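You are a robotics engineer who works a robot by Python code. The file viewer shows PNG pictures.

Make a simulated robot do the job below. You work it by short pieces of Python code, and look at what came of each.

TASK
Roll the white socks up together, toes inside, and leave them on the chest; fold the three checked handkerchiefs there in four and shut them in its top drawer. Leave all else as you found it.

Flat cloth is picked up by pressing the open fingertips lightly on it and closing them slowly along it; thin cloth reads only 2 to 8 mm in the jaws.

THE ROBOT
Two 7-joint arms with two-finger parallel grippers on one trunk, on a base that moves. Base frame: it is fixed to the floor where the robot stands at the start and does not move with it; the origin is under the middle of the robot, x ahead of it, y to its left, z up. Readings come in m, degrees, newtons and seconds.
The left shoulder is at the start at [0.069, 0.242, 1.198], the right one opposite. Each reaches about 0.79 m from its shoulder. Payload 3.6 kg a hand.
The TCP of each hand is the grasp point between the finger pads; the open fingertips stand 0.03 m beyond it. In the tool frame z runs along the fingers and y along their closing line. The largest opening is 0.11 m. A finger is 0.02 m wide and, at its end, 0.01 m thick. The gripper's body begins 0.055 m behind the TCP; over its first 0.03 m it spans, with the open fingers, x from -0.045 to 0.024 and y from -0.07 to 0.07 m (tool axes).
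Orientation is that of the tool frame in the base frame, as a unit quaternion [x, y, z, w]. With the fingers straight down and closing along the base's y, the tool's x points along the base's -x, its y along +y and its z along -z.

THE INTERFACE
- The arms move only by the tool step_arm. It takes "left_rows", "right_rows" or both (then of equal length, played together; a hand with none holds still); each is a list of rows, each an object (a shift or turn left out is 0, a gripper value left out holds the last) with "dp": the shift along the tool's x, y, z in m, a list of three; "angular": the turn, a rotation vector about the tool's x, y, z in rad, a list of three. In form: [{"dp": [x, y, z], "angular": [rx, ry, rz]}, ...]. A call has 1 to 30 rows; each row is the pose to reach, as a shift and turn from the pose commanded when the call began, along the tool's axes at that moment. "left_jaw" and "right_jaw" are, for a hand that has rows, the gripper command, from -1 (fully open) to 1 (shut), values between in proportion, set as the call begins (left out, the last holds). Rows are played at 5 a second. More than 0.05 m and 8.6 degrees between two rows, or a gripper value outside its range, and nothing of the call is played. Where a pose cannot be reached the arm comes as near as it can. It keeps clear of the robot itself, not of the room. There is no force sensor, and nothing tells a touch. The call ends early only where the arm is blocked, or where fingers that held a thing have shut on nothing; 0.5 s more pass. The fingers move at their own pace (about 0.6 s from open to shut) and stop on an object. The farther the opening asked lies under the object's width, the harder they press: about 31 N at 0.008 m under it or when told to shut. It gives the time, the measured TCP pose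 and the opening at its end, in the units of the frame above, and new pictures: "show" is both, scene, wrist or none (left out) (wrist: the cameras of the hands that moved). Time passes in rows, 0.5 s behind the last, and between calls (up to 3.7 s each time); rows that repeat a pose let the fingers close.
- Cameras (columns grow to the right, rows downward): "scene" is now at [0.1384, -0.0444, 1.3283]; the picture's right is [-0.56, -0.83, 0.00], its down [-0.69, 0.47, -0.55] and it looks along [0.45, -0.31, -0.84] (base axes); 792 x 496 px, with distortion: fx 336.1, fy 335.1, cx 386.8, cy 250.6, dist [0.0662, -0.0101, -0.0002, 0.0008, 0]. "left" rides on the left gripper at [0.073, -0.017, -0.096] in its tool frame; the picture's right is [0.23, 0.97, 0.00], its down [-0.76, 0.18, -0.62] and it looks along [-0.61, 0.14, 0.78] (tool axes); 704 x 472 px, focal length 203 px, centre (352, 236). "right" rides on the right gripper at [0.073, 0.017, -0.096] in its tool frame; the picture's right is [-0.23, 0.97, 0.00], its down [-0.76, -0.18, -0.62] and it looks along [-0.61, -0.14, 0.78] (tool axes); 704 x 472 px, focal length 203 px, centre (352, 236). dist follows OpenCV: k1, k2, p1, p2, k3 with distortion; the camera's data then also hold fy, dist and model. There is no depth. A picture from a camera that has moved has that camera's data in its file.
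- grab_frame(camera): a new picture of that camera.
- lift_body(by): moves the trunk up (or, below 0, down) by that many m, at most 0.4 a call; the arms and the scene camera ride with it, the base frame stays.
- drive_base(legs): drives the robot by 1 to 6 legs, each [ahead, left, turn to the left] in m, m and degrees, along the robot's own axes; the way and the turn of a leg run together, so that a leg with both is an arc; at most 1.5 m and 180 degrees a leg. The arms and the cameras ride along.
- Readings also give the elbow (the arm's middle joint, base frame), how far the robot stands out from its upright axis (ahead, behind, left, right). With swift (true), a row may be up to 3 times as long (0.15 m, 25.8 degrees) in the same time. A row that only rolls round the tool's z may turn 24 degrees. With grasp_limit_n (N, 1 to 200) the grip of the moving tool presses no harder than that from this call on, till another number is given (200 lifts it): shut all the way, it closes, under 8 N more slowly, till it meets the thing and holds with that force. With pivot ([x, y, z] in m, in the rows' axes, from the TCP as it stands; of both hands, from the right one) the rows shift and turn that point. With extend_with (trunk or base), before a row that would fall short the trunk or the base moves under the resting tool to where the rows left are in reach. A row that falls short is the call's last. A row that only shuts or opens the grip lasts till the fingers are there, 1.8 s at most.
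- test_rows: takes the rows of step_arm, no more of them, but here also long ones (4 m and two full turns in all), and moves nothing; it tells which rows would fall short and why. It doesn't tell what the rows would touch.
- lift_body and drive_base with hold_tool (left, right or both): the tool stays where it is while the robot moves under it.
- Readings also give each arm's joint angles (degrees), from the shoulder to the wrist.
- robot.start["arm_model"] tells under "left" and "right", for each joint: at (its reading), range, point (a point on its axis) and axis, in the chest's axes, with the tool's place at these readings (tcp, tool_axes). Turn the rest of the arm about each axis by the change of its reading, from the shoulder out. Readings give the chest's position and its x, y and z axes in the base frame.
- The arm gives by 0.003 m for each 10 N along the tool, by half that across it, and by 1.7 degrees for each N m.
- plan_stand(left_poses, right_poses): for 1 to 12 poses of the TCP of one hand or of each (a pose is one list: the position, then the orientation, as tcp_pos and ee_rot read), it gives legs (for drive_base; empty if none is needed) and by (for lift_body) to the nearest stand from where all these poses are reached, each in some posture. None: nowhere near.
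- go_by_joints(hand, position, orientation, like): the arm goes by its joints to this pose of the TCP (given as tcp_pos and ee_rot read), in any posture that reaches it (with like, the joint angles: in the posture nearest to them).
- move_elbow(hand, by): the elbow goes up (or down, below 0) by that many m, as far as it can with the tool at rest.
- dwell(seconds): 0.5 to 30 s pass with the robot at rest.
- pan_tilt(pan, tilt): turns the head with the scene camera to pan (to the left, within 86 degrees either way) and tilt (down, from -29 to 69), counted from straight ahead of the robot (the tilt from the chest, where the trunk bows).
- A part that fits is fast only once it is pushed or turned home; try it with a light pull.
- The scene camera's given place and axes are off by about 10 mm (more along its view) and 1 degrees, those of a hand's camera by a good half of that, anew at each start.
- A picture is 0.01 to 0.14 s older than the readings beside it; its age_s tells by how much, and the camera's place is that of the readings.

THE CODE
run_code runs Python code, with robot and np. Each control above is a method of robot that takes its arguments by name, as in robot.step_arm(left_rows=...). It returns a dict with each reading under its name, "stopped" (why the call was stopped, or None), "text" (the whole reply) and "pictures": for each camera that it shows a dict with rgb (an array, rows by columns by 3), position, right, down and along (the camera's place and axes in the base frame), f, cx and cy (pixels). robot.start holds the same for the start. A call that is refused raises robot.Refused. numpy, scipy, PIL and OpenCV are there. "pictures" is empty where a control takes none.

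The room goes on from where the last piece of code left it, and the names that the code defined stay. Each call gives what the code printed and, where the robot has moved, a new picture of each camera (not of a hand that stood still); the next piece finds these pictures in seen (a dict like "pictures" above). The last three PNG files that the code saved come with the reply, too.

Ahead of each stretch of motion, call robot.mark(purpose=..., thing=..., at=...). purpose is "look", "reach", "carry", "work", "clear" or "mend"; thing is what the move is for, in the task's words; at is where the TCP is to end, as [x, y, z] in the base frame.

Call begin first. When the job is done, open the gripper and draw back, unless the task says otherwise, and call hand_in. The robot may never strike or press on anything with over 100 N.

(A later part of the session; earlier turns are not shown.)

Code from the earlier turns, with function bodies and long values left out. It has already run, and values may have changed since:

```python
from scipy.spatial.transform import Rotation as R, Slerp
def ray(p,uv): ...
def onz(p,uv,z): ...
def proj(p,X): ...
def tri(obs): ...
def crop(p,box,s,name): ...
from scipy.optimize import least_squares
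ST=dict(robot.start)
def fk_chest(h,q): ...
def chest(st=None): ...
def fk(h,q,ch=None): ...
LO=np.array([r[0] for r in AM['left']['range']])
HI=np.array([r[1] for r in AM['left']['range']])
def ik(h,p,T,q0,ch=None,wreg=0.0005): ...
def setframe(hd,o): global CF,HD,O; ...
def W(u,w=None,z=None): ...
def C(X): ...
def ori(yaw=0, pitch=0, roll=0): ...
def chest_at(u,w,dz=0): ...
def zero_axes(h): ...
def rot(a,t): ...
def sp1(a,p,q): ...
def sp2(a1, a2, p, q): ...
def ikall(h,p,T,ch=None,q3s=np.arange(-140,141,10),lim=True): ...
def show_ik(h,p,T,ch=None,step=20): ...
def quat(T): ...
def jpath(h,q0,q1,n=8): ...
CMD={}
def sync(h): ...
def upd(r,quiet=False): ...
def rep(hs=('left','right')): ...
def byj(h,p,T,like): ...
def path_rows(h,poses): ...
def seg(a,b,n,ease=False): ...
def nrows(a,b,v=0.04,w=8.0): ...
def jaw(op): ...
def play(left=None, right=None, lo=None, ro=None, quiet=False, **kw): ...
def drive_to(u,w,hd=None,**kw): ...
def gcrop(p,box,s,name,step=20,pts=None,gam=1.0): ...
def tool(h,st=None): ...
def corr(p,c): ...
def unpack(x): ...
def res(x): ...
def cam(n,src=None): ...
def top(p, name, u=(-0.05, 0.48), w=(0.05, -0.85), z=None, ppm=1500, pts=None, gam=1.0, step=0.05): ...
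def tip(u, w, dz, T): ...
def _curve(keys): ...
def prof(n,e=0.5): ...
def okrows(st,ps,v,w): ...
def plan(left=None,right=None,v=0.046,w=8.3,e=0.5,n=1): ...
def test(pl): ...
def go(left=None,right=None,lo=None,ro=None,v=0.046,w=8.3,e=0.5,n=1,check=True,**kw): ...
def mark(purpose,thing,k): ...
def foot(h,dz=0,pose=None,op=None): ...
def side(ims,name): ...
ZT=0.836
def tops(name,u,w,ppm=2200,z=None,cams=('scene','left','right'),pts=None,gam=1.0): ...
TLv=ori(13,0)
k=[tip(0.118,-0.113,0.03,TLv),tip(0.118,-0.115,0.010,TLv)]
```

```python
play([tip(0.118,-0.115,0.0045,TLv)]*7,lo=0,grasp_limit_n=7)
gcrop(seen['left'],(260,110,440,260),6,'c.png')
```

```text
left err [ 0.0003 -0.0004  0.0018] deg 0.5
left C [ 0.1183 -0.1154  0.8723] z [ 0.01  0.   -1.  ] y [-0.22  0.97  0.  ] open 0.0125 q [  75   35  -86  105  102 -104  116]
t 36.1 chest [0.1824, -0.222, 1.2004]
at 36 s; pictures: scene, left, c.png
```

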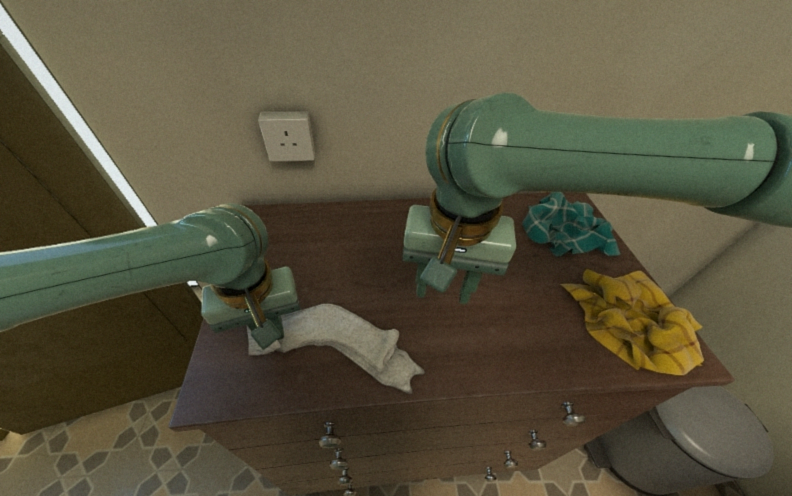

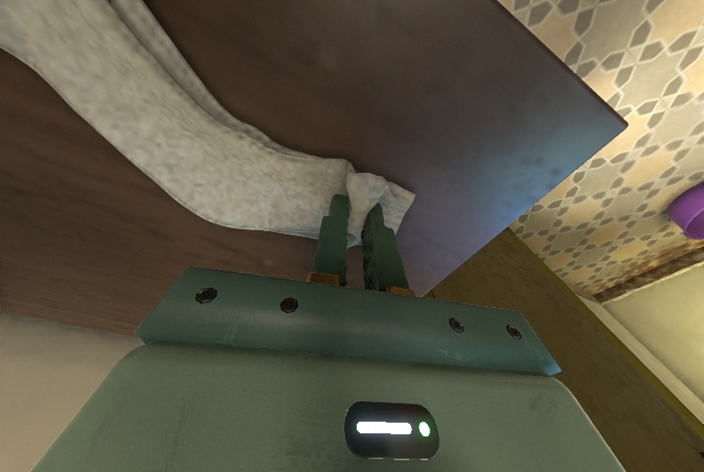

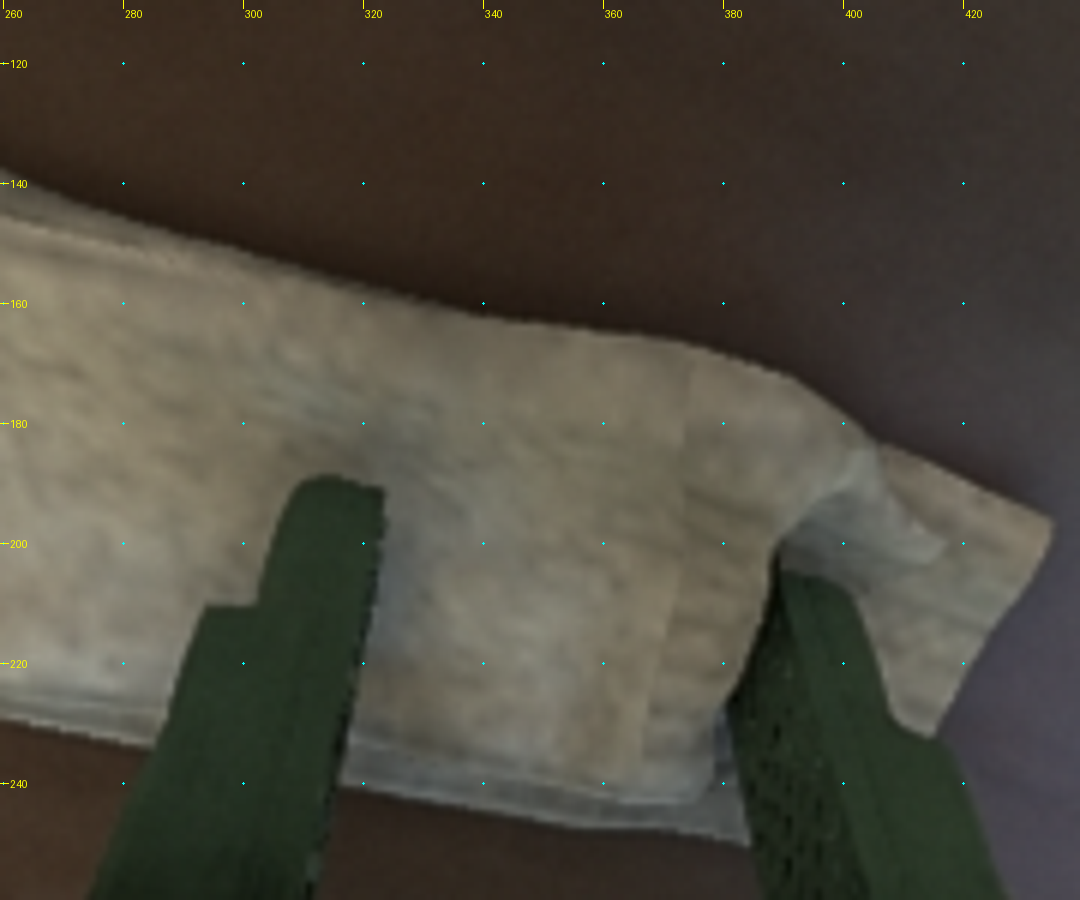

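```python
def straight(h,u,dz,psi,phi,wg=-0.35):
    # find w and joints with joint 6 = 0 so that the TCP is at (u,w,dz) and the tool points along yaw psi, phi below level
    d=CF@np.array([np.cos(np.radians(phi))*np.cos(np.radians(psi)),np.cos(np.radians(phi))*np.sin(np.radians(psi)),-np.sin(np.radians(phi))])
    def f(x):
        p_,T,_=fk(h,list(x)+[0,0,0]); c=C(p_); return np.r_[(c[0]-u)*3,(c[2]-ZT-dz)*3,T[:,2]-d]
    r=least_squares(f,[70,30,-90,80],bounds=(LO[:4],HI[:4]),x_scale=57); q=np.r_[r.x,0,0,0]; p_,T,pts=fk(h,q)
    T0=ori(psi,90-phi); a=np.degrees(np.arctan2((T.T@T0)[1,0],(T.T@T0)[0,0]))
    return q,C(p_),C(pts[3]),a,np.linalg.norm(r.fun)
for psi in(30,45,60,75):
  for phi in(25,35):
    for u in(0.16,0.22):
        q,c,el,a,e=straight('right',u,0.10,psi,phi); print(psi,phi,u,q[:4].round(),c.round(3),el.round(2),'q5+q7 for camera down',round(a),round(e,3))
```

```text
30 25 0.16 [ 16.  83. -39. 113.] [ 0.16  -0.611  0.936] [-0.23 -0.8   1.15] q5+q7 for camera down 70 0.0
30 25 0.22 [ 66.  76. -87. 103.] [ 0.22  -0.599  0.936] [-0.17 -0.79  1.14] q5+q7 for camera down 75 0.0
30 35 0.16 [ 120.   82. -147.  111.] [ 0.164 -0.625  0.929] [-0.19 -0.8   1.2 ] q5+q7 for camera down 80 0.035
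30 35 0.22 [ 114.   71. -140.  102.] [ 0.22  -0.611  0.936] [-0.13 -0.78  1.21] q5+q7 for camera down 88 0.0
45 25 0.16 [ 71.  76. -95. 115.] [ 0.16  -0.505  0.936] [-0.16 -0.79  1.15] q5+q7 for camera down 69 0.0
45 25 0.22 [  81.   64. -103.  105.] [ 0.22  -0.478  0.936] [-0.1  -0.76  1.15] q5+q7 for camera down 74 0.0
45 35 0.16 [ 117.   71. -144.  115.] [ 0.16  -0.528  0.936] [-0.13 -0.78  1.21] q5+q7 for camera down 79 0.0
45 35 0.22 [ 109.   59. -134.  105.] [ 0.22  -0.495  0.936] [-0.08 -0.75  1.21] q5+q7 for camera down 86 0.0
60 25 0.16 [  85.   59. -110.  113.] [ 0.16  -0.389  0.936] [-0.08 -0.75  1.15] q5+q7 for camera down 70 0.0
60 25 0.22 [  87.   45. -110.  100.] [ 0.22  -0.334  0.936] [-0.02 -0.69  1.14] q5+q7 for camera down 77 0.0
60 35 0.16 [ 108.   55. -135.  114.] [ 0.16  -0.415  0.936] [-0.06 -0.74  1.21] q5+q7 for camera down 80 0.0
60 35 0.22 [ 105.   40. -129.  101.] [ 0.22  -0.351  0.936] [-0.   -0.68  1.21] q5+q7 for camera down 89 0.0
75 25 0.16 [  89.   31. -113.  101.] [ 0.16  -0.221  0.936] [ 0.02 -0.63  1.14] q5+q7 for camera down 76 0.0
75 25 0.22 [  90.    5. -113.   75.] [ 0.21  -0.09   0.938] [ 0.05 -0.49  1.14] q5+q7 for camera down 87 0.05
75 35 0.16 [ 104.   28. -128.  104.] [ 0.16  -0.25   0.936] [ 0.03 -0.62  1.21] q5+q7 for camera down 87 0.0
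75 35 0.22 [ 102.    4. -126.   81.] [ 0.209 -0.126  0.936] [ 0.06 -0.49  1.2 ] q5+q7 for camera down 99 0.058
at 36 s; pictures: none, as the robot has not moved
```

```python
qs,c,el,a,e=straight('right',0.16,0.10,60,25); print(qs,c,a)
qB=qs.copy();qB[4]=-125;qB[6]=a-360+125;print(qB)
jpath('right',ST['right_joint angles'],qB,12)
for ro_ in(0,-20,-35):
  for pit in (0,-20):
    print('roll',ro_,'pitch',pit);show_ik('left',*tip(0.21,-0.30,0.33,ori(60,pit,ro_)),step=20)
```

```text
[  84.7554   59.0003 -109.6659  113.2577    0.        0.        0.    ] [ 0.16   -0.3889  0.936 ] 70.16207539654619
[  84.7554   59.0003 -109.6659  113.2577 -125.        0.     -164.8379]
  tip [ 0.089 -0.37   0.967] z [ 0.  0. -1.] el [ 0.01 -0.65  1.18]
  tip [ 0.152 -0.375  0.96 ] z [ 0.27  0.04 -0.96] el [ 0.01 -0.66  1.18]
  tip [ 0.21  -0.382  0.969] z [ 0.52  0.06 -0.85] el [ 0.   -0.67  1.17]
  tip [ 0.258 -0.387  0.992] z [ 0.72  0.1  -0.68] el [-0.   -0.68  1.17]
  tip [ 0.291 -0.387  1.023] z [ 0.87  0.16 -0.48] el [-0.01 -0.69  1.17]
  tip [ 0.306 -0.381  1.056] z [ 0.93  0.25 -0.26] el [-0.02 -0.69  1.16]
  tip [ 0.304 -0.368  1.082] z [ 0.93  0.37 -0.08] el [-0.03 -0.7   1.16]
  tip [ 0.287 -0.351  1.094] z [0.86 0.51 0.04] el [-0.03 -0.71  1.16]
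  tip [ 0.261 -0.334  1.088] z [0.75 0.66 0.08] el [-0.04 -0.72  1.15]
  tip [ 0.232 -0.323  1.063] z [0.63 0.77 0.03] el [-0.05 -0.73  1.15]
  tip [ 0.204 -0.323  1.023] z [ 0.53  0.84 -0.09] el [-0.06 -0.73  1.15]
  tip [ 0.184 -0.337  0.974] z [ 0.47  0.85 -0.25] el [-0.07 -0.74  1.15]
  tip [ 0.174 -0.365  0.923] z [ 0.45  0.78 -0.42] el [-0.08 -0.75  1.15]
roll 0 pitch 0
   [ 138.  -18. -140.   42.  -54.  107. -115.] elbow [-0.02 -0.12  1.37]
   [ 131.  -13. -120.   42.  -79.  113. -110.] elbow [ 0.   -0.1   1.35]
   [ 124.  -10. -100.   42.  161. -123.  155.] elbow [ 0.02 -0.09  1.33]
   [ 124.  -10. -100.   42. -105.  124. -111.] elbow [ 0.02 -0.09  1.33]
   [ 116.  -10.  -80.   42.  149. -137.  167.] elbow [ 0.03 -0.09  1.3 ]
   [ 116.  -10.  -80.   42. -135.  137. -117.] elbow [ 0.03 -0.09  1.3 ]
roll 0 pitch -20
   [ 134.  -10. -140.   43. -153. -104.  126.] elbow [ 0.   -0.08  1.36]
   [ 134.  -10. -140.   43.  -39.  104. -120.] elbow [ 0.   -0.08  1.36]
   [ 128.   -5. -120.   43.  -61.  108. -113.] elbow [ 0.02 -0.06  1.34]
   [ 121.   -3. -100.   43.  -85.  115. -110.] elbow [ 0.03 -0.05  1.31]
   [ 113.   -3.  -80.   43.  157. -125.  156.] elbow [ 0.04 -0.05  1.28]
   [ 113.   -3.  -80.   43. -111.  125. -112.] elbow [ 0.04 -0.05  1.28]
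   [ 106.   -5.  -60.   43.  147. -139.  168.] elbow [ 0.05 -0.06  1.26]
   [ 106.   -5.  -60.   43. -140.  139. -119.] elbow [ 0.05 -0.06  1.26]
roll -20 pitch 0
   [ 153.   -9. -140.   77.  -39.   61.  -90.] elbow [-0.07 -0.07  1.44]
   [ 142.    1. -120.   77.  150.  -73.  142.] elbow [-0.02 -0.03  1.4 ]
   [ 142.    1. -120.   77.  -71.   73.  -78.] elbow [-0.02 -0.03  1.4 ]
   [ 128.    6. -100.   77.  135.  -90.  156.] elbow [ 0.02 -0.    1.35]
   [ 128.    6. -100.   77.  -98.   90.  -77.] elbow [ 0.02 -0.    1.35]
   [ 114.    6.  -80.   77.  126. -110.  168.] elbow [ 0.04 -0.    1.29]
   [ 114.    6.  -80.   77. -125.  110.  -83.] elbow [ 0.04 -0.    1.29]
   [ 101.    1.  -60.   77. -157.  133.  -99.] elbow [ 0.05 -0.03  1.23]
roll -20 pitch -20
   [ 148.    1. -140.   78.  -22.   58. -100.] elbow [-0.04 -0.03  1.42]
   [ 137.   10. -120.   78.  162.  -65.  131.] elbow [-0.01  0.02  1.38]
   [ 137.   10. -120.   78.  -53.   65.  -84.] elbow [-0.01  0.02  1.38]
   [ 125.   14. -100.   78.  144.  -77.  146.] elbow [0.02 0.04 1.33]
   [ 125.   14. -100.   78.  -80.   77.  -78.] elbow [0.02 0.04 1.33]
   [112.  14. -80.  78. 132. -93. 158.] elbow [0.04 0.04 1.28]
   [ 112.   14.  -80.   78. -104.   93.  -78.] elbow [0.04 0.04 1.28]
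   [  99.   10.  -60.   78.  124. -112.  168.] elbow [0.05 0.02 1.22]
   [  99.   10.  -60.   78. -129.  112.  -86.] elbow [0.05 0.02 1.22]
   [  88.    1.  -40.   78. -162.  136. -103.] elbow [ 0.05 -0.03  1.17]
roll -35 pitch 0
   [ 159.   -4. -140.   95.  152.  -33.  129.] elbow [-0.09 -0.05  1.46]
   [ 159.   -4. -140.   95.  -45.   33.  -68.] elbow [-0.09 -0.05  1.46]
   [ 145.    8. -120.   95.  124.  -53.  155.] elbow [-0.03  0.01  1.42]
   [ 145.    8. -120.   95.  -85.   53.  -53.] elbow [-0.03  0.01  1.42]
   [ 129.   14. -100.   95.  113.  -75.  166.] elbow [0.01 0.04 1.35]
   [ 129.   14. -100.   95. -109.   75.  -56.] elbow [0.01 0.04 1.35]
   [ 112.   14.  -80.   95. -132.   97.  -66.] elbow [0.04 0.04 1.28]
   [  96.    8.  -60.   95. -159.  121.  -84.] elbow [0.06 0.01 1.2 ]
   [  81.   -4.  -40.   95.  158.  151. -119.] elbow [ 0.05 -0.05  1.13]
roll -35 pitch -20
   [ 154.    5. -140.   95.  -20.   28.  -86.] elbow [-0.06  0.    1.44]
   [ 140.   17. -120.   95.  134.  -41.  143.] elbow [-0.02  0.06  1.39]
   [ 140.   17. -120.   95.  -67.   41.  -58.] elbow [-0.02  0.06  1.39]
   [ 125.   22. -100.   95.  119.  -59.  158.] elbow [0.01 0.08 1.33]
   [ 125.   22. -100.   95.  -93.   59.  -54.] elbow [0.01 0.08 1.33]
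   [110.  22. -80.  95. 111. -78. 165.] elbow [0.04 0.08 1.26]
   [ 110.   22.  -80.   95. -113.   78.  -58.] elbow [0.04 0.08 1.26]
   [ 95.  17. -60.  95. 106. -98. 171.] elbow [0.05 0.06 1.2 ]
   [  95.   17.  -60.   95. -134.   98.  -69.] elbow [0.05 0.06 1.2 ]
   [  81.    5.  -40.   95. -163.  123.  -88.] elbow [0.05 0.   1.13]
   [  71.  -12.  -20.   95.  149.  156. -128.] elbow [ 0.02 -0.09  1.08]
at 36 s; pictures: none, as the robot has not moved
```

```python
PSI,PHI=56,25
qs,c,el,a,e=straight('right',0.15,0.105,PSI,PHI); print(qs,c,a)
qB=qs.copy();qB[4]=-140;qB[6]=a-360+140;print(qB)
pB,TB,_=fk('right',qB)
robot.mark(purpose='reach',thing='white socks',at=pB.tolist())
r=byj('right',pB,TB,qB); print(r['text'])
def rollrows(a,deg,n,T=None):
    return [(a[0],a[1]@R.from_euler('z',deg*i/n,degrees=True).as_matrix()) for i in range(1,n+1)]
rows=[{'dp':[0,0,0],'angular':[0,0,float(np.radians(20*i))]} for i in range(1,31)]
try: print(robot.test_rows(right_rows=rows)['text'])
except robot.Refused as e: print(e)
```

```text
[  83.64     66.4629 -108.6487  116.7399    0.        0.        0.    ] [ 0.15   -0.4282  0.941 ] 69.2063652702126
[  83.64     66.4629 -108.6487  116.7399 -140.        0.     -150.7936]
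left C [ 0.1185 -0.1155  0.8725] z [ 0.  0. -1.] y [-0.23  0.97  0.  ] open 0.0104 q [  75   35  -86  105  102 -104  116]
right C [ 0.1504 -0.428   0.9406] z [ 0.5   0.75 -0.42] y [-0.83  0.56  0.  ] open 0.0449 q [  85   66 -110  117 -139    0 -151]
t 41.5 chest [0.1824, -0.222, 1.2003]
clock: 41.5
left_tcp_pos: [0.5987, -0.1912, 0.8725]
left_ee_rot: [0.016, 1.0, 0.002, 0.001]
left_opening: 0.0104
left_joint angles: [75.1, 34.7, -86.4, 104.9, 102.0, -103.9, 115.8]
left_elbow: [0.546, 0.0908, 1.0939]
right_tcp_pos: [0.5492, -0.5014, 0.9406]
right_ee_rot: [-0.297, 0.789, 0.191, 0.502]
right_opening: 0.0449
right_joint angles: [84.9, 66.3, -110.0, 116.6, -138.9, -0.5, -151.3]
right_elbow: [0.209, -0.763, 1.1541]
trunk travel left (down, up): [-0.313, 0.45]
robot x, y, heading: [0.1375, -0.2106, -14.7]
stands out: [0.52, 0.3, 0.46, 0.59]
chest position: [0.1824, -0.222, 1.2003]
chest axes: [[0.958, -0.2525, -0.1357], [0.2549, 0.967, 0.0001], [0.1312, -0.0347, 0.9908]]
head pan, tilt: [-5.1, 47.9]
7.3303828583761845 is not a number from -6.98132 to 6.98132
at 42 s; pictures: scene, right
```

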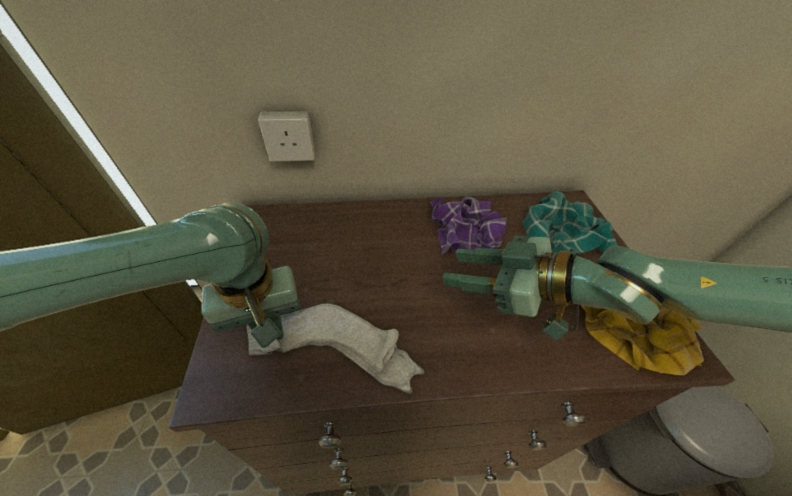

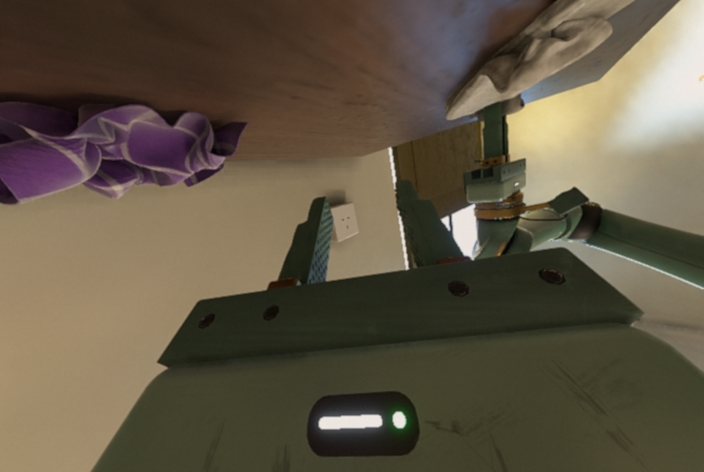

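```python
rows=[{'dp':[0,0,0],'angular':[0,0,float(np.radians(19*i))]} for i in range(1,22)]
try: print(robot.test_rows(right_rows=rows)['text'])
except robot.Refused as e: print(e)
TH=ori(48,-5,-22)
kl=[tip(0.13,-0.14,0.09,ori(18,0,-8)),tip(0.18,-0.22,0.23,ori(35,-2,-18)),tip(0.225,-0.31,0.345,TH)]
pl=plan(kl,v=0.03);print(len(pl['left']),test(pl))
show_ik('left',*kl[-1])
```

```text
every row is in reach
18 every row is in reach
   [ 149.   -6. -140.   70.  -31.   64. -110.] elbow [-0.05 -0.06  1.43]
   [ 139.    2. -120.   70.  158.  -72.  122.] elbow [-0.01 -0.02  1.39]
   [ 139.    2. -120.   70.  -62.   72.  -98.] elbow [-0.01 -0.02  1.39]
   [ 127.    7. -100.   70.  141.  -86.  136.] elbow [ 0.02 -0.    1.35]
   [ 127.    7. -100.   70.  -88.   86.  -94.] elbow [ 0.02 -0.    1.35]
   [ 115.    7.  -80.   70.  130. -102.  147.] elbow [ 0.04 -0.    1.3 ]
   [ 115.    7.  -80.   70. -114.  102.  -97.] elbow [ 0.04 -0.    1.3 ]
   [ 103.    2.  -60.   70.  121. -122.  157.] elbow [ 0.05 -0.02  1.24]
   [ 103.    2.  -60.   70. -142.  122. -107.] elbow [ 0.05 -0.02  1.24]
   [  93.   -6.  -40.   70.  117. -146.  168.] elbow [ 0.05 -0.06  1.19]
at 42 s; pictures: scene
```

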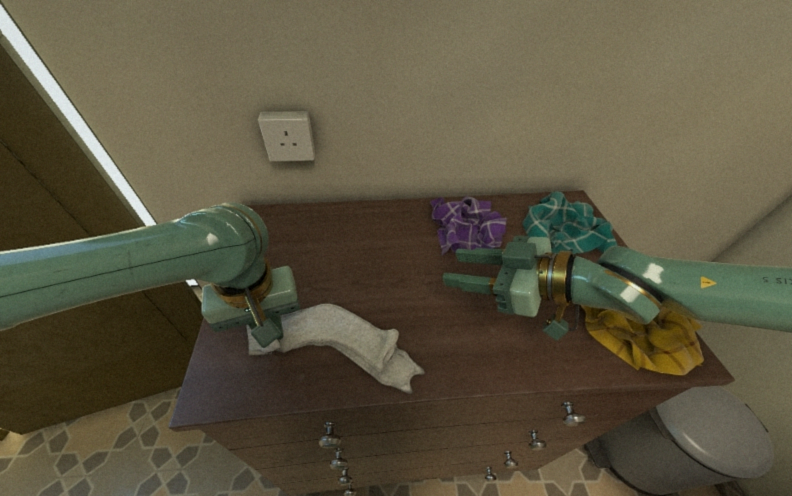

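```python
mark('carry','white socks',kl[-1])
go(kl,v=0.03,grasp_limit_n=22)
```

```text
left err [ 0.0002 -0.0006 -0.0004] deg 0.3
left C [ 0.2184 -0.3013  1.2083] z [ 0.23 -0.31 -0.93] y [-0.71  0.6  -0.37] open 0.0069 q [ 114    6  -77   70  128 -105  149]
t 45.5 chest [0.1829, -0.2224, 1.1995]
at 45 s; pictures: scene, left
```

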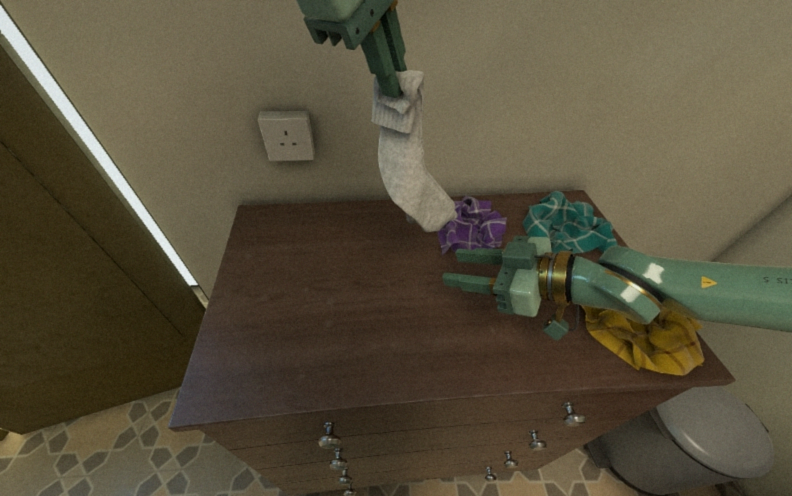

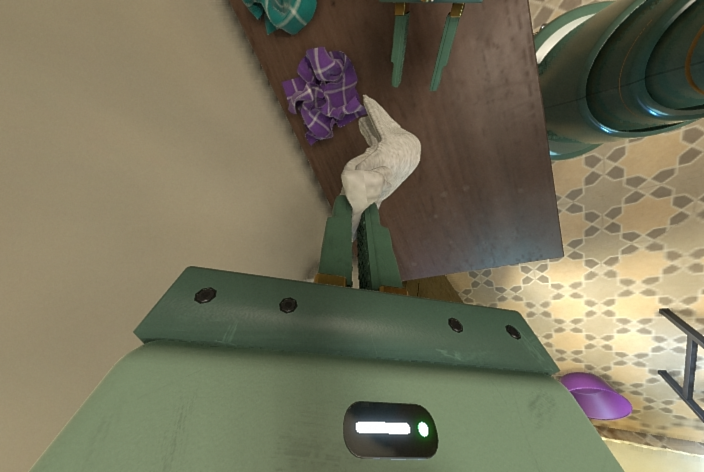

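```python
def grab(cams=('scene','left','right')):
    out={}
    for c in cams:
        r=robot.grab_frame(camera=c); out[c]=r['pictures'][c]
    return out
G=grab()
gcrop(G['scene'],(340,50,540,310),4.5,'a.png');gcrop(G['left'],(300,0,480,230),5,'b.png');gcrop(G['right'],(200,100,520,330),4,'c.png',gam=0.7)
```

```text
at 49 s; pictures: a.png, b.png, c.png
```

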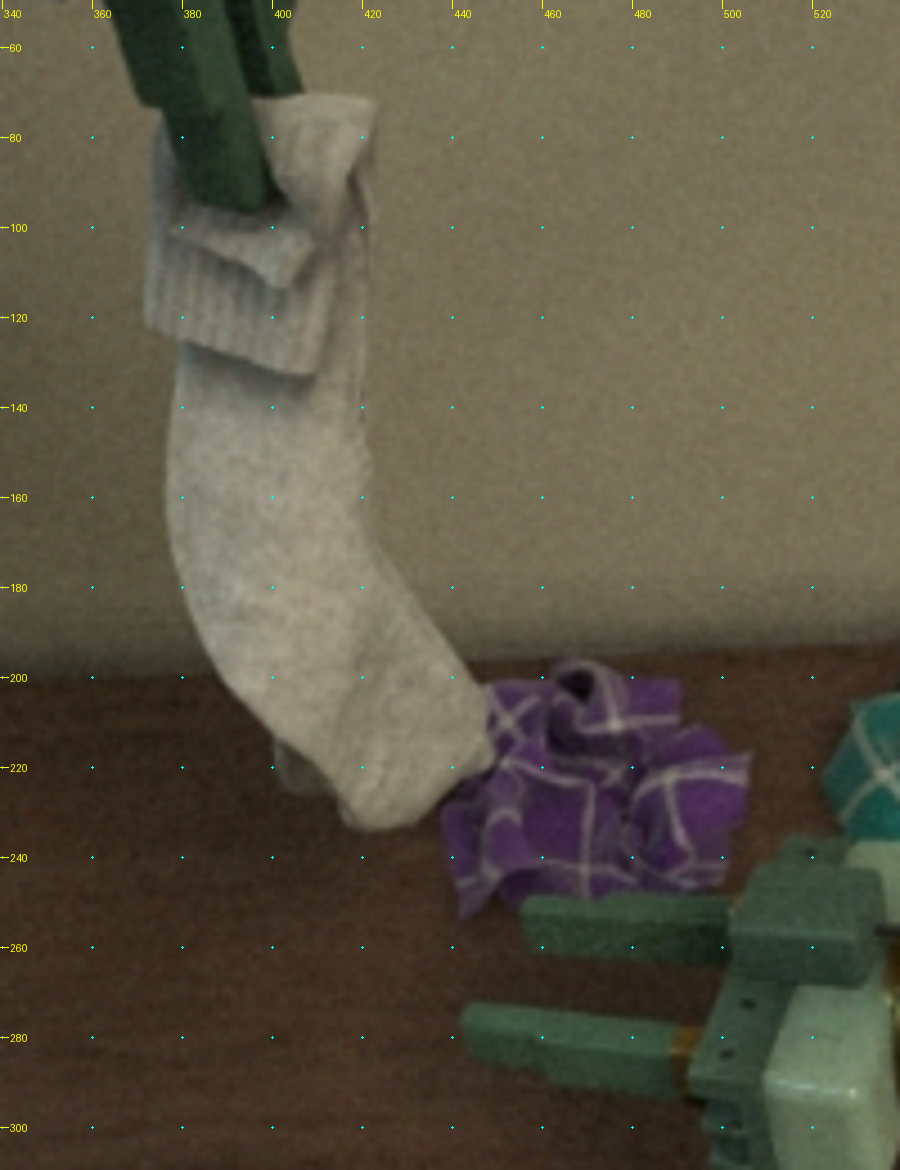

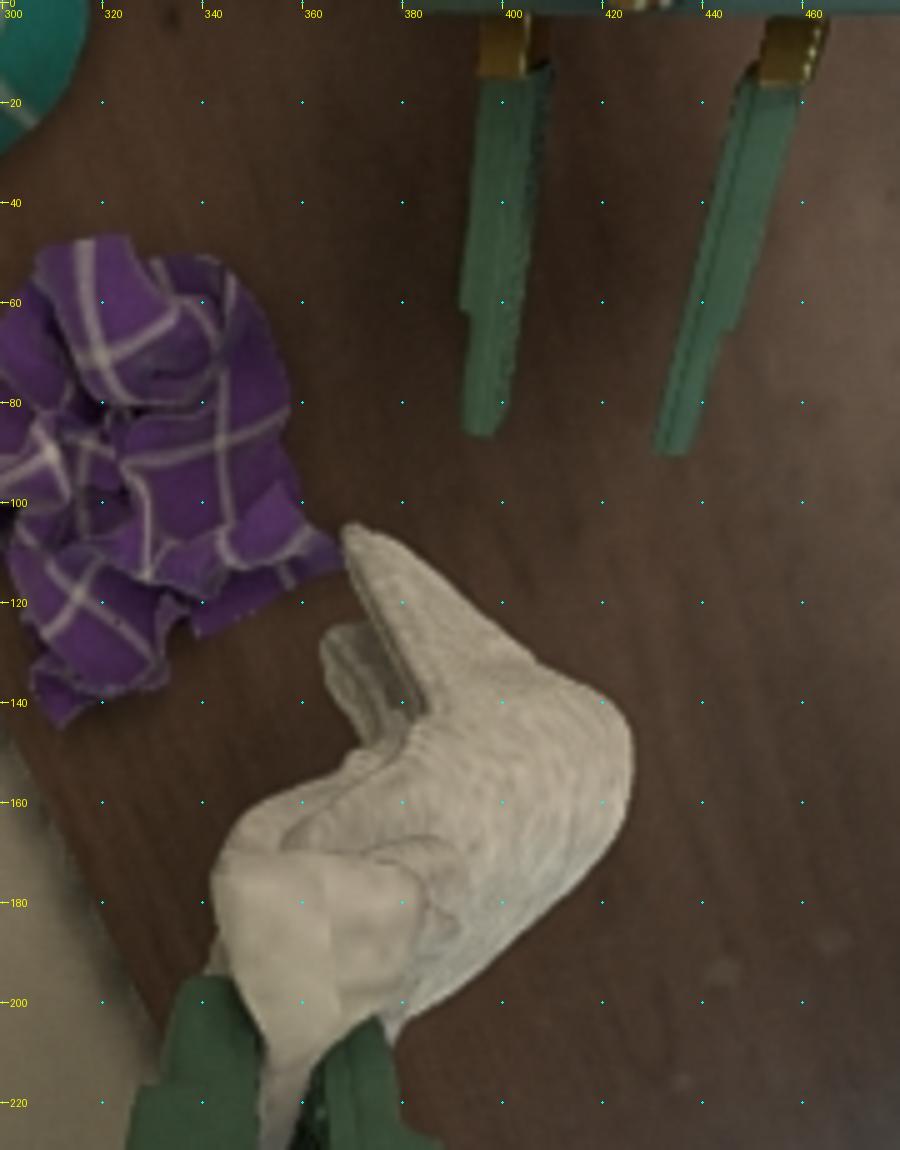

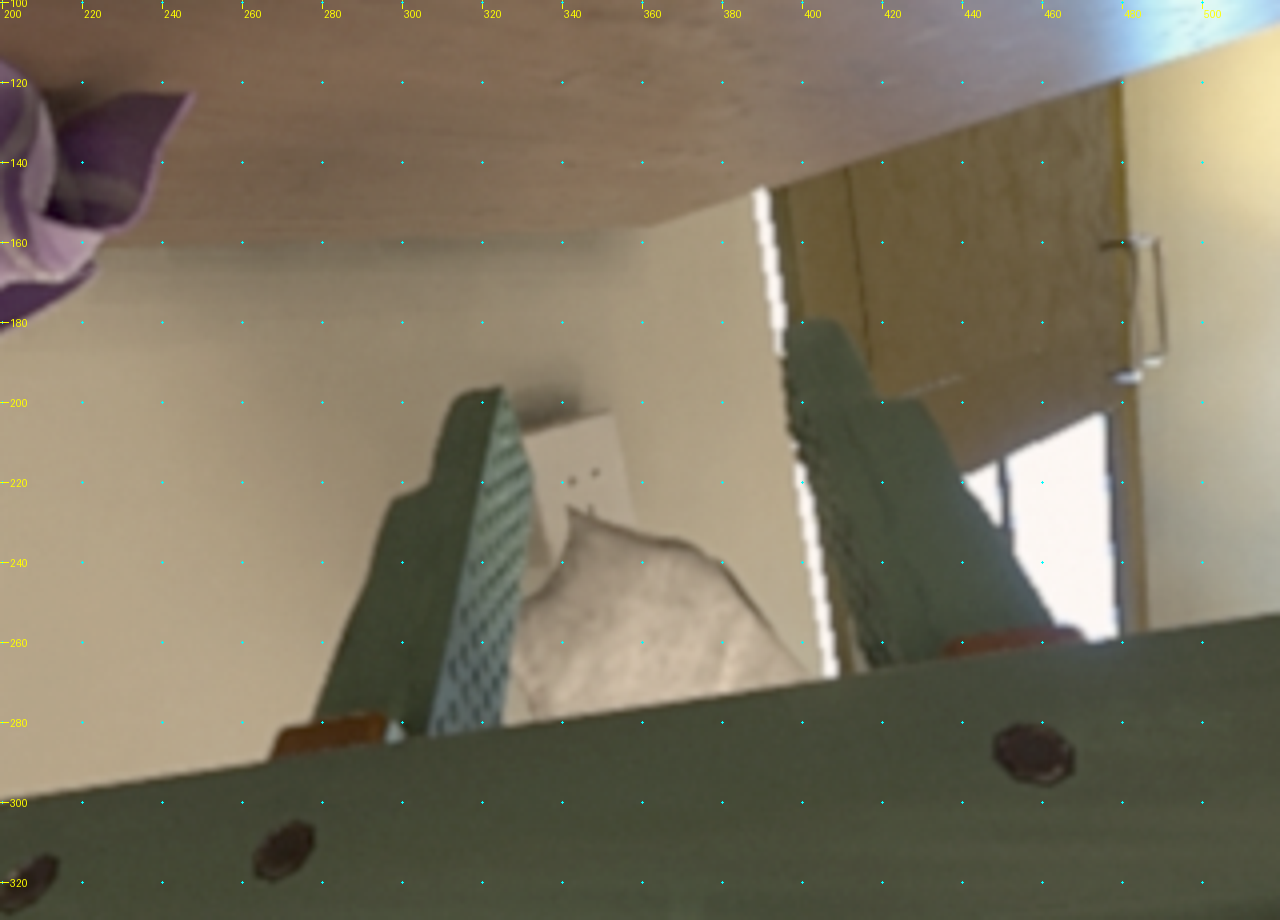

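```python
Gs,Gl,Gr=[cam(c,G) for c in('scene','left','right')]
def inB(X):
    t,T=tool('right'); return (np.array(X)-t)@T
def T_(*o):
    X,e=tri(list(o)); print('C',C(X).round(3),'B',inB(X).round(3),e); return X
T_((Gs,(449,218)),(Gl,(369,104)))
T_((Gs,(416,232)),(Gr,(342,226)))
T_((Gs,(425,234)),(Gr,(342,226)))
T_((Gs,(435,228)),(Gr,(342,226)))
T_((Gs,(416,232)),(Gr,(374,236)))
T_((Gs,(402,224)),(Gl,(365,135)))
T_((Gs,(380,180)),(Gl,(426,150)))
T_((Gs,(387,198)),(Gl,(426,150)))
def epi(pa,uv,pb,ds):
    r=ray(pa,uv)[0]; Xs=pa['position']+np.outer(ds,r); return Xs,proj(pb,Xs)
Xs,e=epi(Gr,(342,226),Gs,np.arange(0.14,0.3,0.02));print(np.c_[e,proj(Gl,Xs),inB(Xs)].round(3))
Xs,e=epi(Gl,(426,150),Gs,np.arange(0.14,0.4,0.03));print(np.c_[e,inB(Xs)].round(3))
print(inB(tool('left')[0]+0.03*tool('left')[1][:,2]))
t,T=tool('right'); print(proj(Gl,[t+T@[-0.01,s*0.0225,0.03] for s in(-1,1)]),proj(Gs,[t+T@[-0.01,s*0.0275,0.03] for s in(-1,1)]))
```

```text
C [ 0.24  -0.409  0.961] B [-0.047 -0.064  0.05 ] [array([-1.2,  0. ]), array([-0.3, -1.5])]
C [ 0.229 -0.359  0.95 ] B [-0.051 -0.027  0.087] [array([ 2.1, -2.9]), array([ 3.4, -4.3])]
C [ 0.22  -0.371  0.949] B [-0.045 -0.026  0.074] [array([ 1.1, -1.5]), array([ 1.8, -2.3])]
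C [ 0.219 -0.382  0.954] B [-0.045 -0.031  0.064] [array([-2.1,  2.9]), array([-3.4,  4.7])]
C [ 0.202 -0.35   0.97 ] B [-0.066  0.     0.073] [array([-0.1,  0.2]), array([-0.2,  0.3])]
C [ 0.278 -0.359  0.915] B [-0.032 -0.068  0.127] [array([10. , -0.3]), array([ 3.1, 10.3])]
C [ 0.179 -0.307  1.085] B [-0.18   0.045  0.045] [array([12. ,  1.3]), array([ 2.3, 15.6])]
C [ 0.18  -0.31   1.056] B [-0.153  0.042  0.055] [array([6.9, 0.9]), array([1. , 8.7])]
[[459.461 254.035 409.105  73.018  -0.011  -0.017   0.021]
 [449.007 246.62  402.73   89.211  -0.022  -0.021   0.038]
 [438.796 239.368 396.699 104.53   -0.033  -0.024   0.054]
 [428.816 232.272 390.985 119.045  -0.044  -0.028   0.07 ]
 [419.054 225.321 385.564 132.816  -0.055  -0.031   0.086]
 [409.498 218.509 380.413 145.9    -0.067  -0.035   0.102]
 [400.137 211.828 375.512 158.347  -0.078  -0.039   0.119]
 [390.961 205.271 370.845 170.203  -0.089  -0.042   0.135]]
[[412.053 136.372  -0.229   0.04    0.001]
 [407.399 162.814  -0.199   0.04    0.018]
 [403.382 185.666  -0.169   0.039   0.035]
 [399.875 205.644  -0.14    0.038   0.053]
 [396.783 223.28   -0.11    0.037   0.07 ]
 [394.033 238.979  -0.081   0.036   0.088]
 [391.569 253.056  -0.051   0.035   0.105]
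 [389.348 265.759  -0.021   0.034   0.122]
 [387.334 277.285   0.008   0.033   0.14 ]]
[-0.2764  0.0048  0.0247]
[[404.2715  79.9243]
 [436.1092  82.98  ]] [[456.7605 249.7129]
 [443.8013 273.1411]]
at 49 s; pictures: none, as the robot has not moved
```

```python
aB=np.array([np.cos(np.radians(PSI)),np.sin(np.radians(PSI))]); yB=np.array([-aB[1],aB[0]]); B0=C(CMD['right'][0])[:2]
def at(a,y): return B0+a*aB+y*yB
TH2=ori(-5,-5,-22)
k=[tip(*at(0.135,-0.015),0.315,TH2)]
pl=plan(k,w=5);print(test(pl))
play(pl['left'],[CMD['right']],ro=0.085)
```

```text
every row is in reach
left err [ 0.0001 -0.0006  0.0005] deg 0.3
right err [-0.0005 -0.      0.0002] deg 0.3
left C [ 0.2418 -0.3141  1.1792] z [-0.11 -0.37 -0.92] y [ 0.05  0.93 -0.37] open 0.0067 q [ 107   -9  -64   34  139 -125   88]
right C [ 0.1499 -0.428   0.9408] z [ 0.51  0.75 -0.42] y [-0.83  0.56  0.  ] open 0.085 q [  84   67 -109  117 -139    0 -152]
t 55.4 chest [0.1831, -0.2222, 1.1995]
at 55 s; pictures: scene, right, left
```

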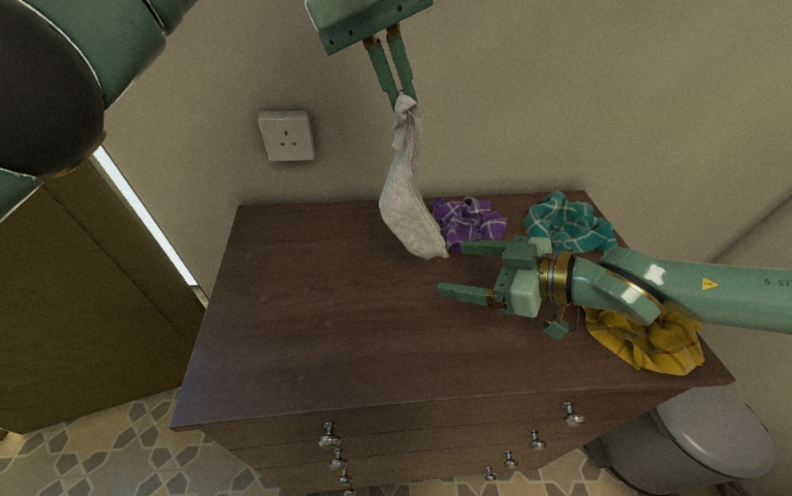

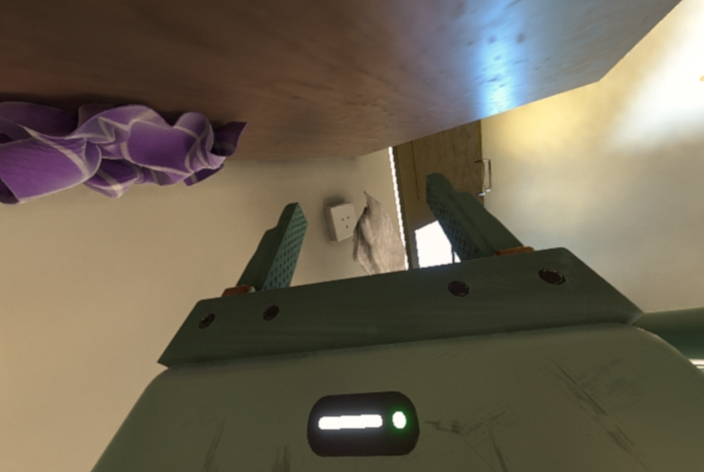

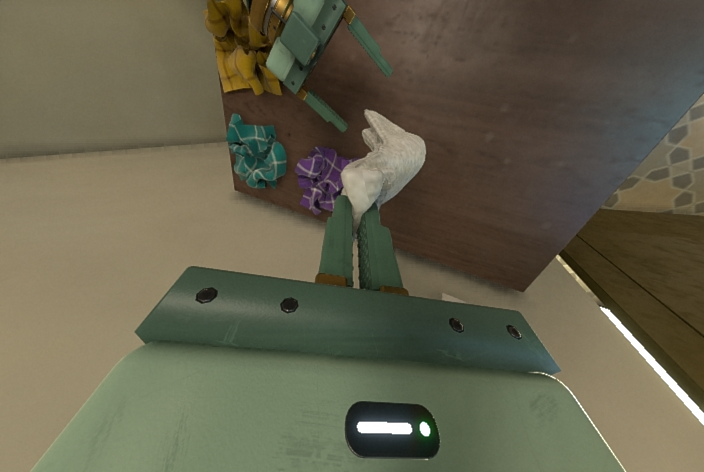

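```python
G=dict(seen);Gs,Gl,Gr=[cam(c,G) for c in('scene','left','right')]
gcrop(G['scene'],(350,80,520,310),5,'a.png');gcrop(G['left'],(300,50,460,230),6,'b.png');gcrop(G['right'],(280,160,460,290),7,'c.png',gam=0.8)
```

```text
at 55 s; pictures: a.png, b.png, c.png
```

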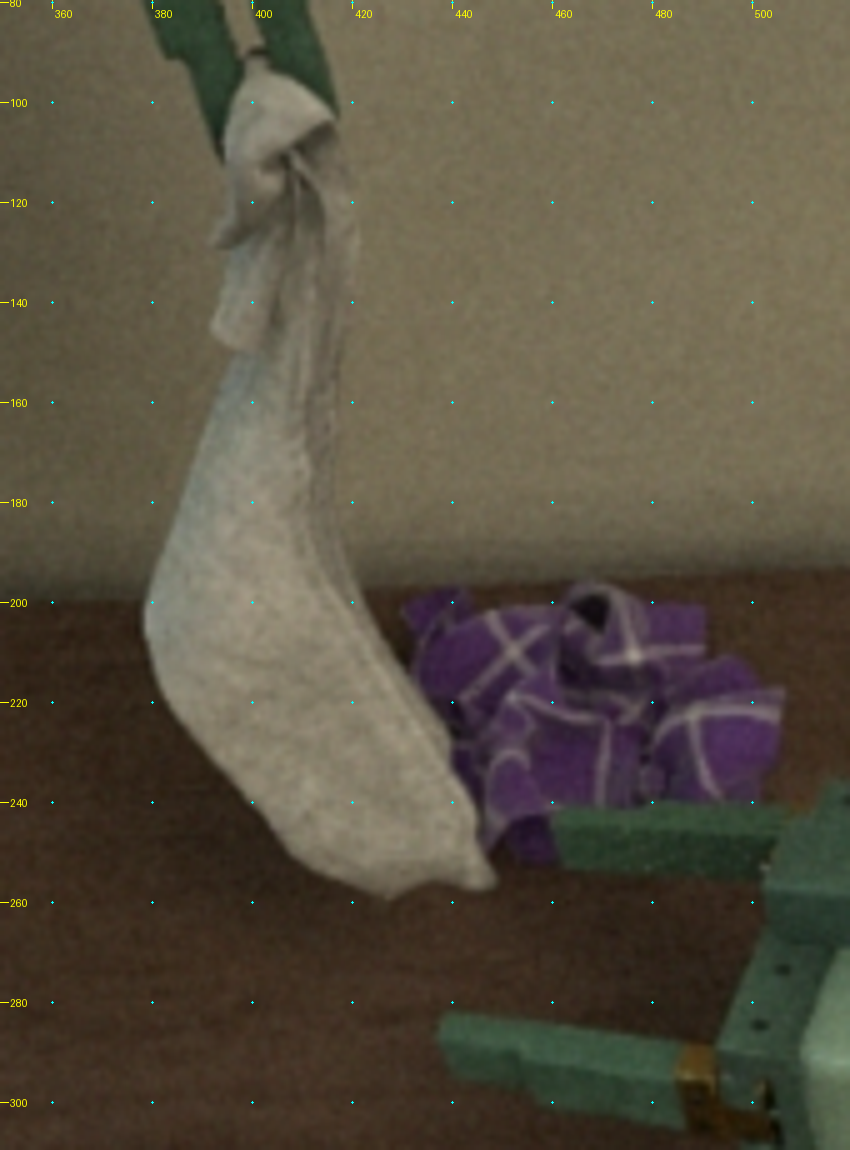

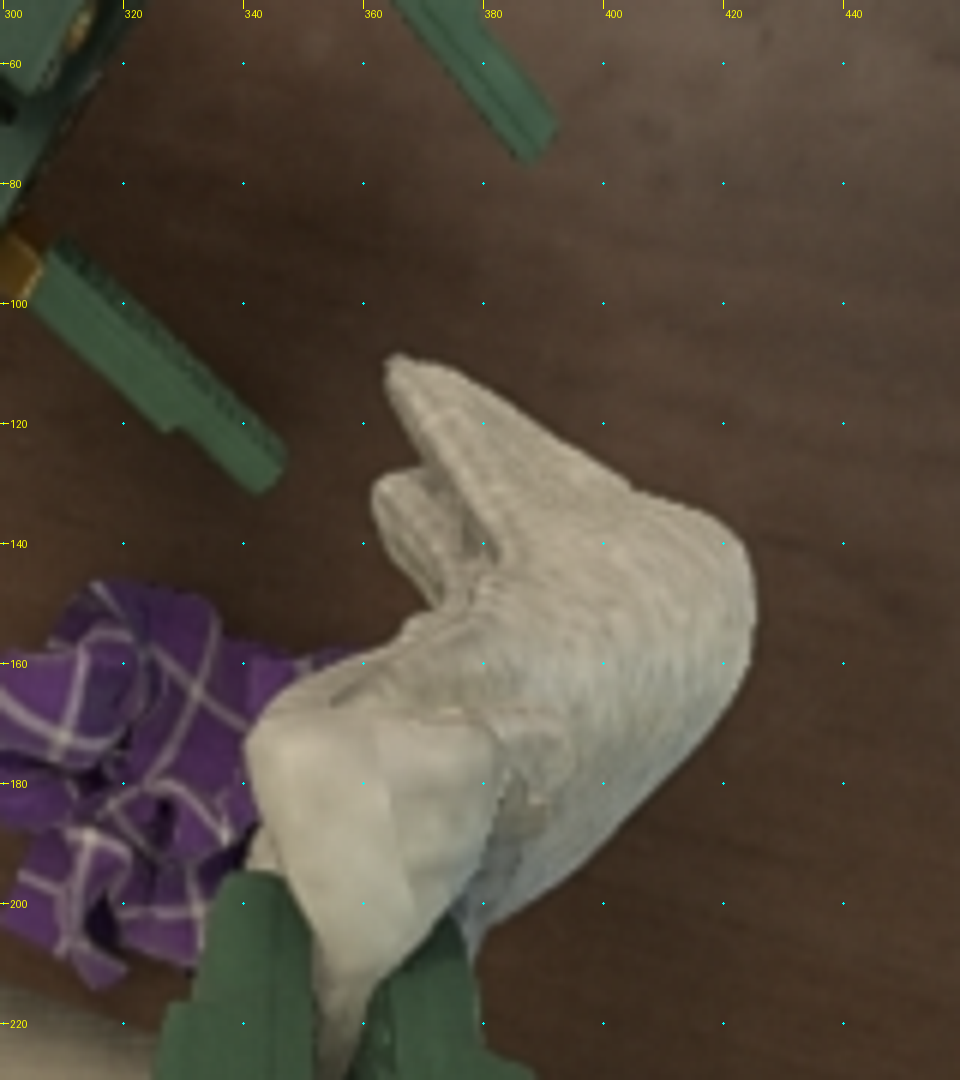

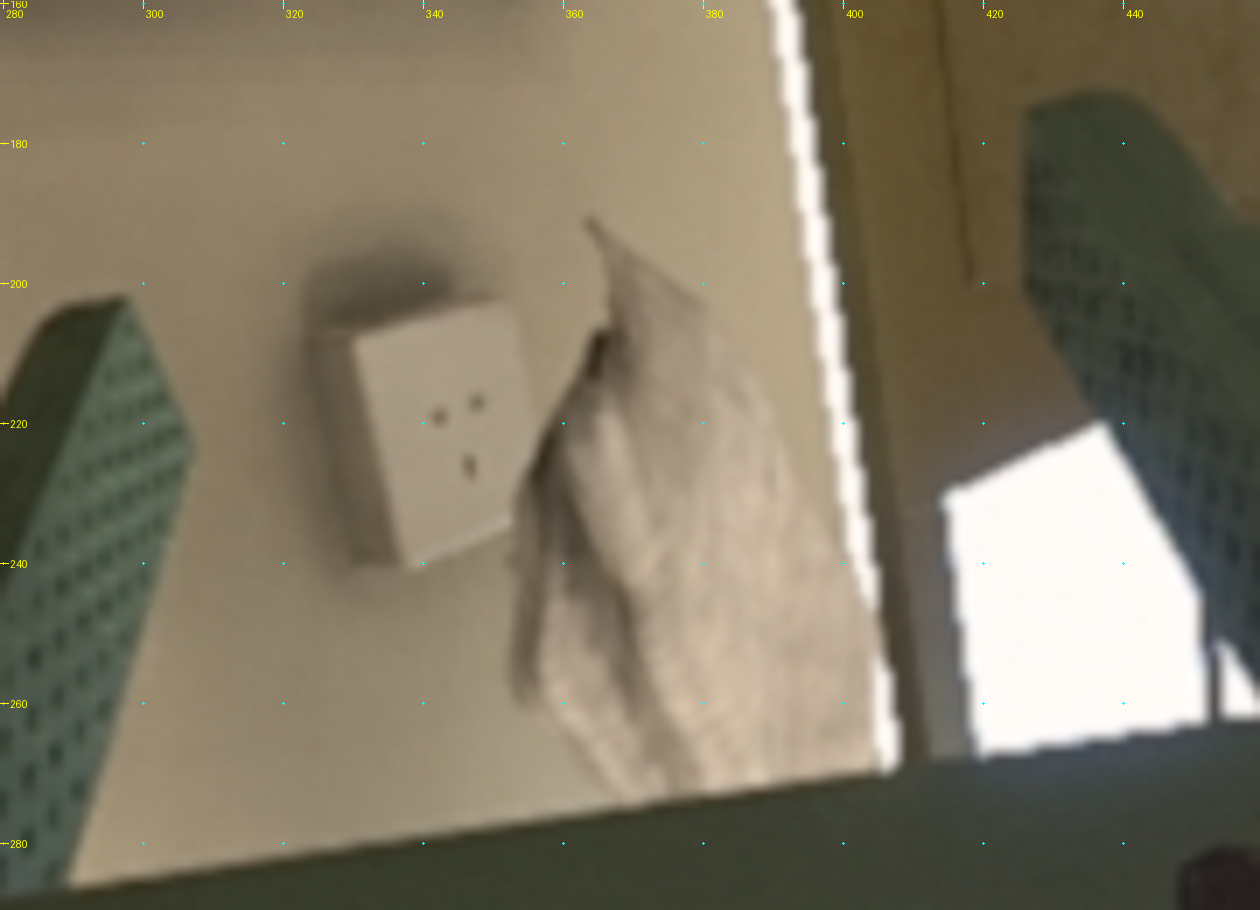

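```python
T_((Gs,(448,256)),(Gl,(365,109)),(Gr,(366,208)))
T_((Gs,(427,259)),(Gr,(364,191)))
T_((Gs,(409,250)),(Gr,(381,204)))
T_((Gl,(363,131)),(Gr,(354,259)))
T_((Gl,(363,131)),(Gr,(355,240)))
T_((Gl,(368,129)),(Gr,(358,224)))
T_((Gl,(426,150)),(Gs,(379,205)))
t,T=tool('right'); print(proj(Gl,[t+T@[-0.01,s*0.0475,0.03] for s in(-1,1)]),proj(Gs,[t+T@[-0.01,s*0.0475,0.03] for s in(-1,1)]))
for uv in((363,131),(372,146)):
    Xs,e=epi(Gl,uv,Gr,np.arange(0.28,0.42,0.02));print(np.c_[e,proj(Gs,Xs),inB(Xs)].round(3))
```

```text
C [ 0.175 -0.398  0.937] B [-0.013 -0.004  0.037] [array([-1.1,  1.9]), array([ 1. , -1.1]), array([-5.4,  4.7])]
C [ 0.188 -0.37   0.922] B [-0.012  0.001  0.07 ] [array([ 0.1, -0.3]), array([ 0.4, -0.5])]
C [ 0.193 -0.34   0.94 ] B [-0.04   0.013  0.088] [array([-0.1,  0.2]), array([-0.2,  0.3])]
C [ 0.203 -0.383  0.982] B [-0.065 -0.019  0.044] [array([-1. ,  0.6]), array([ 1.4, -0.8])]
C [ 0.201 -0.385  0.965] B [-0.049 -0.019  0.049] [array([ 1.8, -1.3]), array([-3. ,  1.6])]
C [ 0.198 -0.382  0.951] B [-0.036 -0.014  0.055] [array([ 2.2, -1.7]), array([-3.8,  1.8])]
C [ 0.202 -0.293  1.028] B [-0.138  0.032  0.092] [array([0.2, 0.1]), array([ 0.2, -0. ])]
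[[343.8903 127.4882]
 [388.7934  70.5609]] [[461.2455 241.8398]
 [438.7388 282.6935]]
[[355.2   254.316 437.758 227.468  -0.062  -0.018   0.045]
 [344.398 234.637 439.899 236.215  -0.04   -0.024   0.05 ]
 [332.52  212.998 441.906 244.399  -0.019  -0.029   0.054]
 [319.397 189.092 443.794 252.074   0.003  -0.034   0.059]
 [304.824 162.543 445.571 259.288   0.024  -0.039   0.064]
 [288.544 132.885 447.25  266.082   0.046  -0.044   0.069]
 [270.24   99.54  448.836 272.493   0.067  -0.049   0.074]]
[[355.723 251.441 424.643 219.013  -0.076  -0.021   0.064]
 [346.324 233.907 426.291 227.374  -0.055  -0.026   0.07 ]
 [336.278 215.168 427.836 235.188  -0.035  -0.031   0.077]
 [325.518 195.096 429.286 242.509  -0.015  -0.037   0.083]
 [313.964 173.544 430.65  249.384   0.006  -0.042   0.089]
 [301.525 150.342 431.937 255.853   0.026  -0.047   0.095]
 [288.096 125.291 433.152 261.953   0.047  -0.053   0.101]]
at 55 s; pictures: none, as the robot has not moved
```

```python
pB,TB=CMD['right']
k=[(CMD['left'][0]+TB@[0.052,0.008,-0.052],CMD['left'][1])]
mark('carry','white socks',k[-1])
pl=plan(k,v=0.014,e=1.0);print(test(pl))
play(pl['left'],[CMD['right']],ro=0.07)
```

```text
every row is in reach
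left err [ 0.0002 -0.0014  0.0001] deg 0.4
right err [-0.0005 -0.0004  0.0001] deg 0.3
left C [ 0.1968 -0.3679  1.1537] z [-0.11 -0.37 -0.92] y [ 0.05  0.93 -0.37] open 0.0067 q [ 103   -9  -67   50  135 -117   96]
right C [ 0.1499 -0.4284  0.9407] z [ 0.51  0.75 -0.42] y [-0.83  0.56  0.  ] open 0.07 q [  84   67 -109  117 -139    0 -152]
t 57.4 chest [0.183, -0.2224, 1.1995]
at 57 s; pictures: scene, right, left
```

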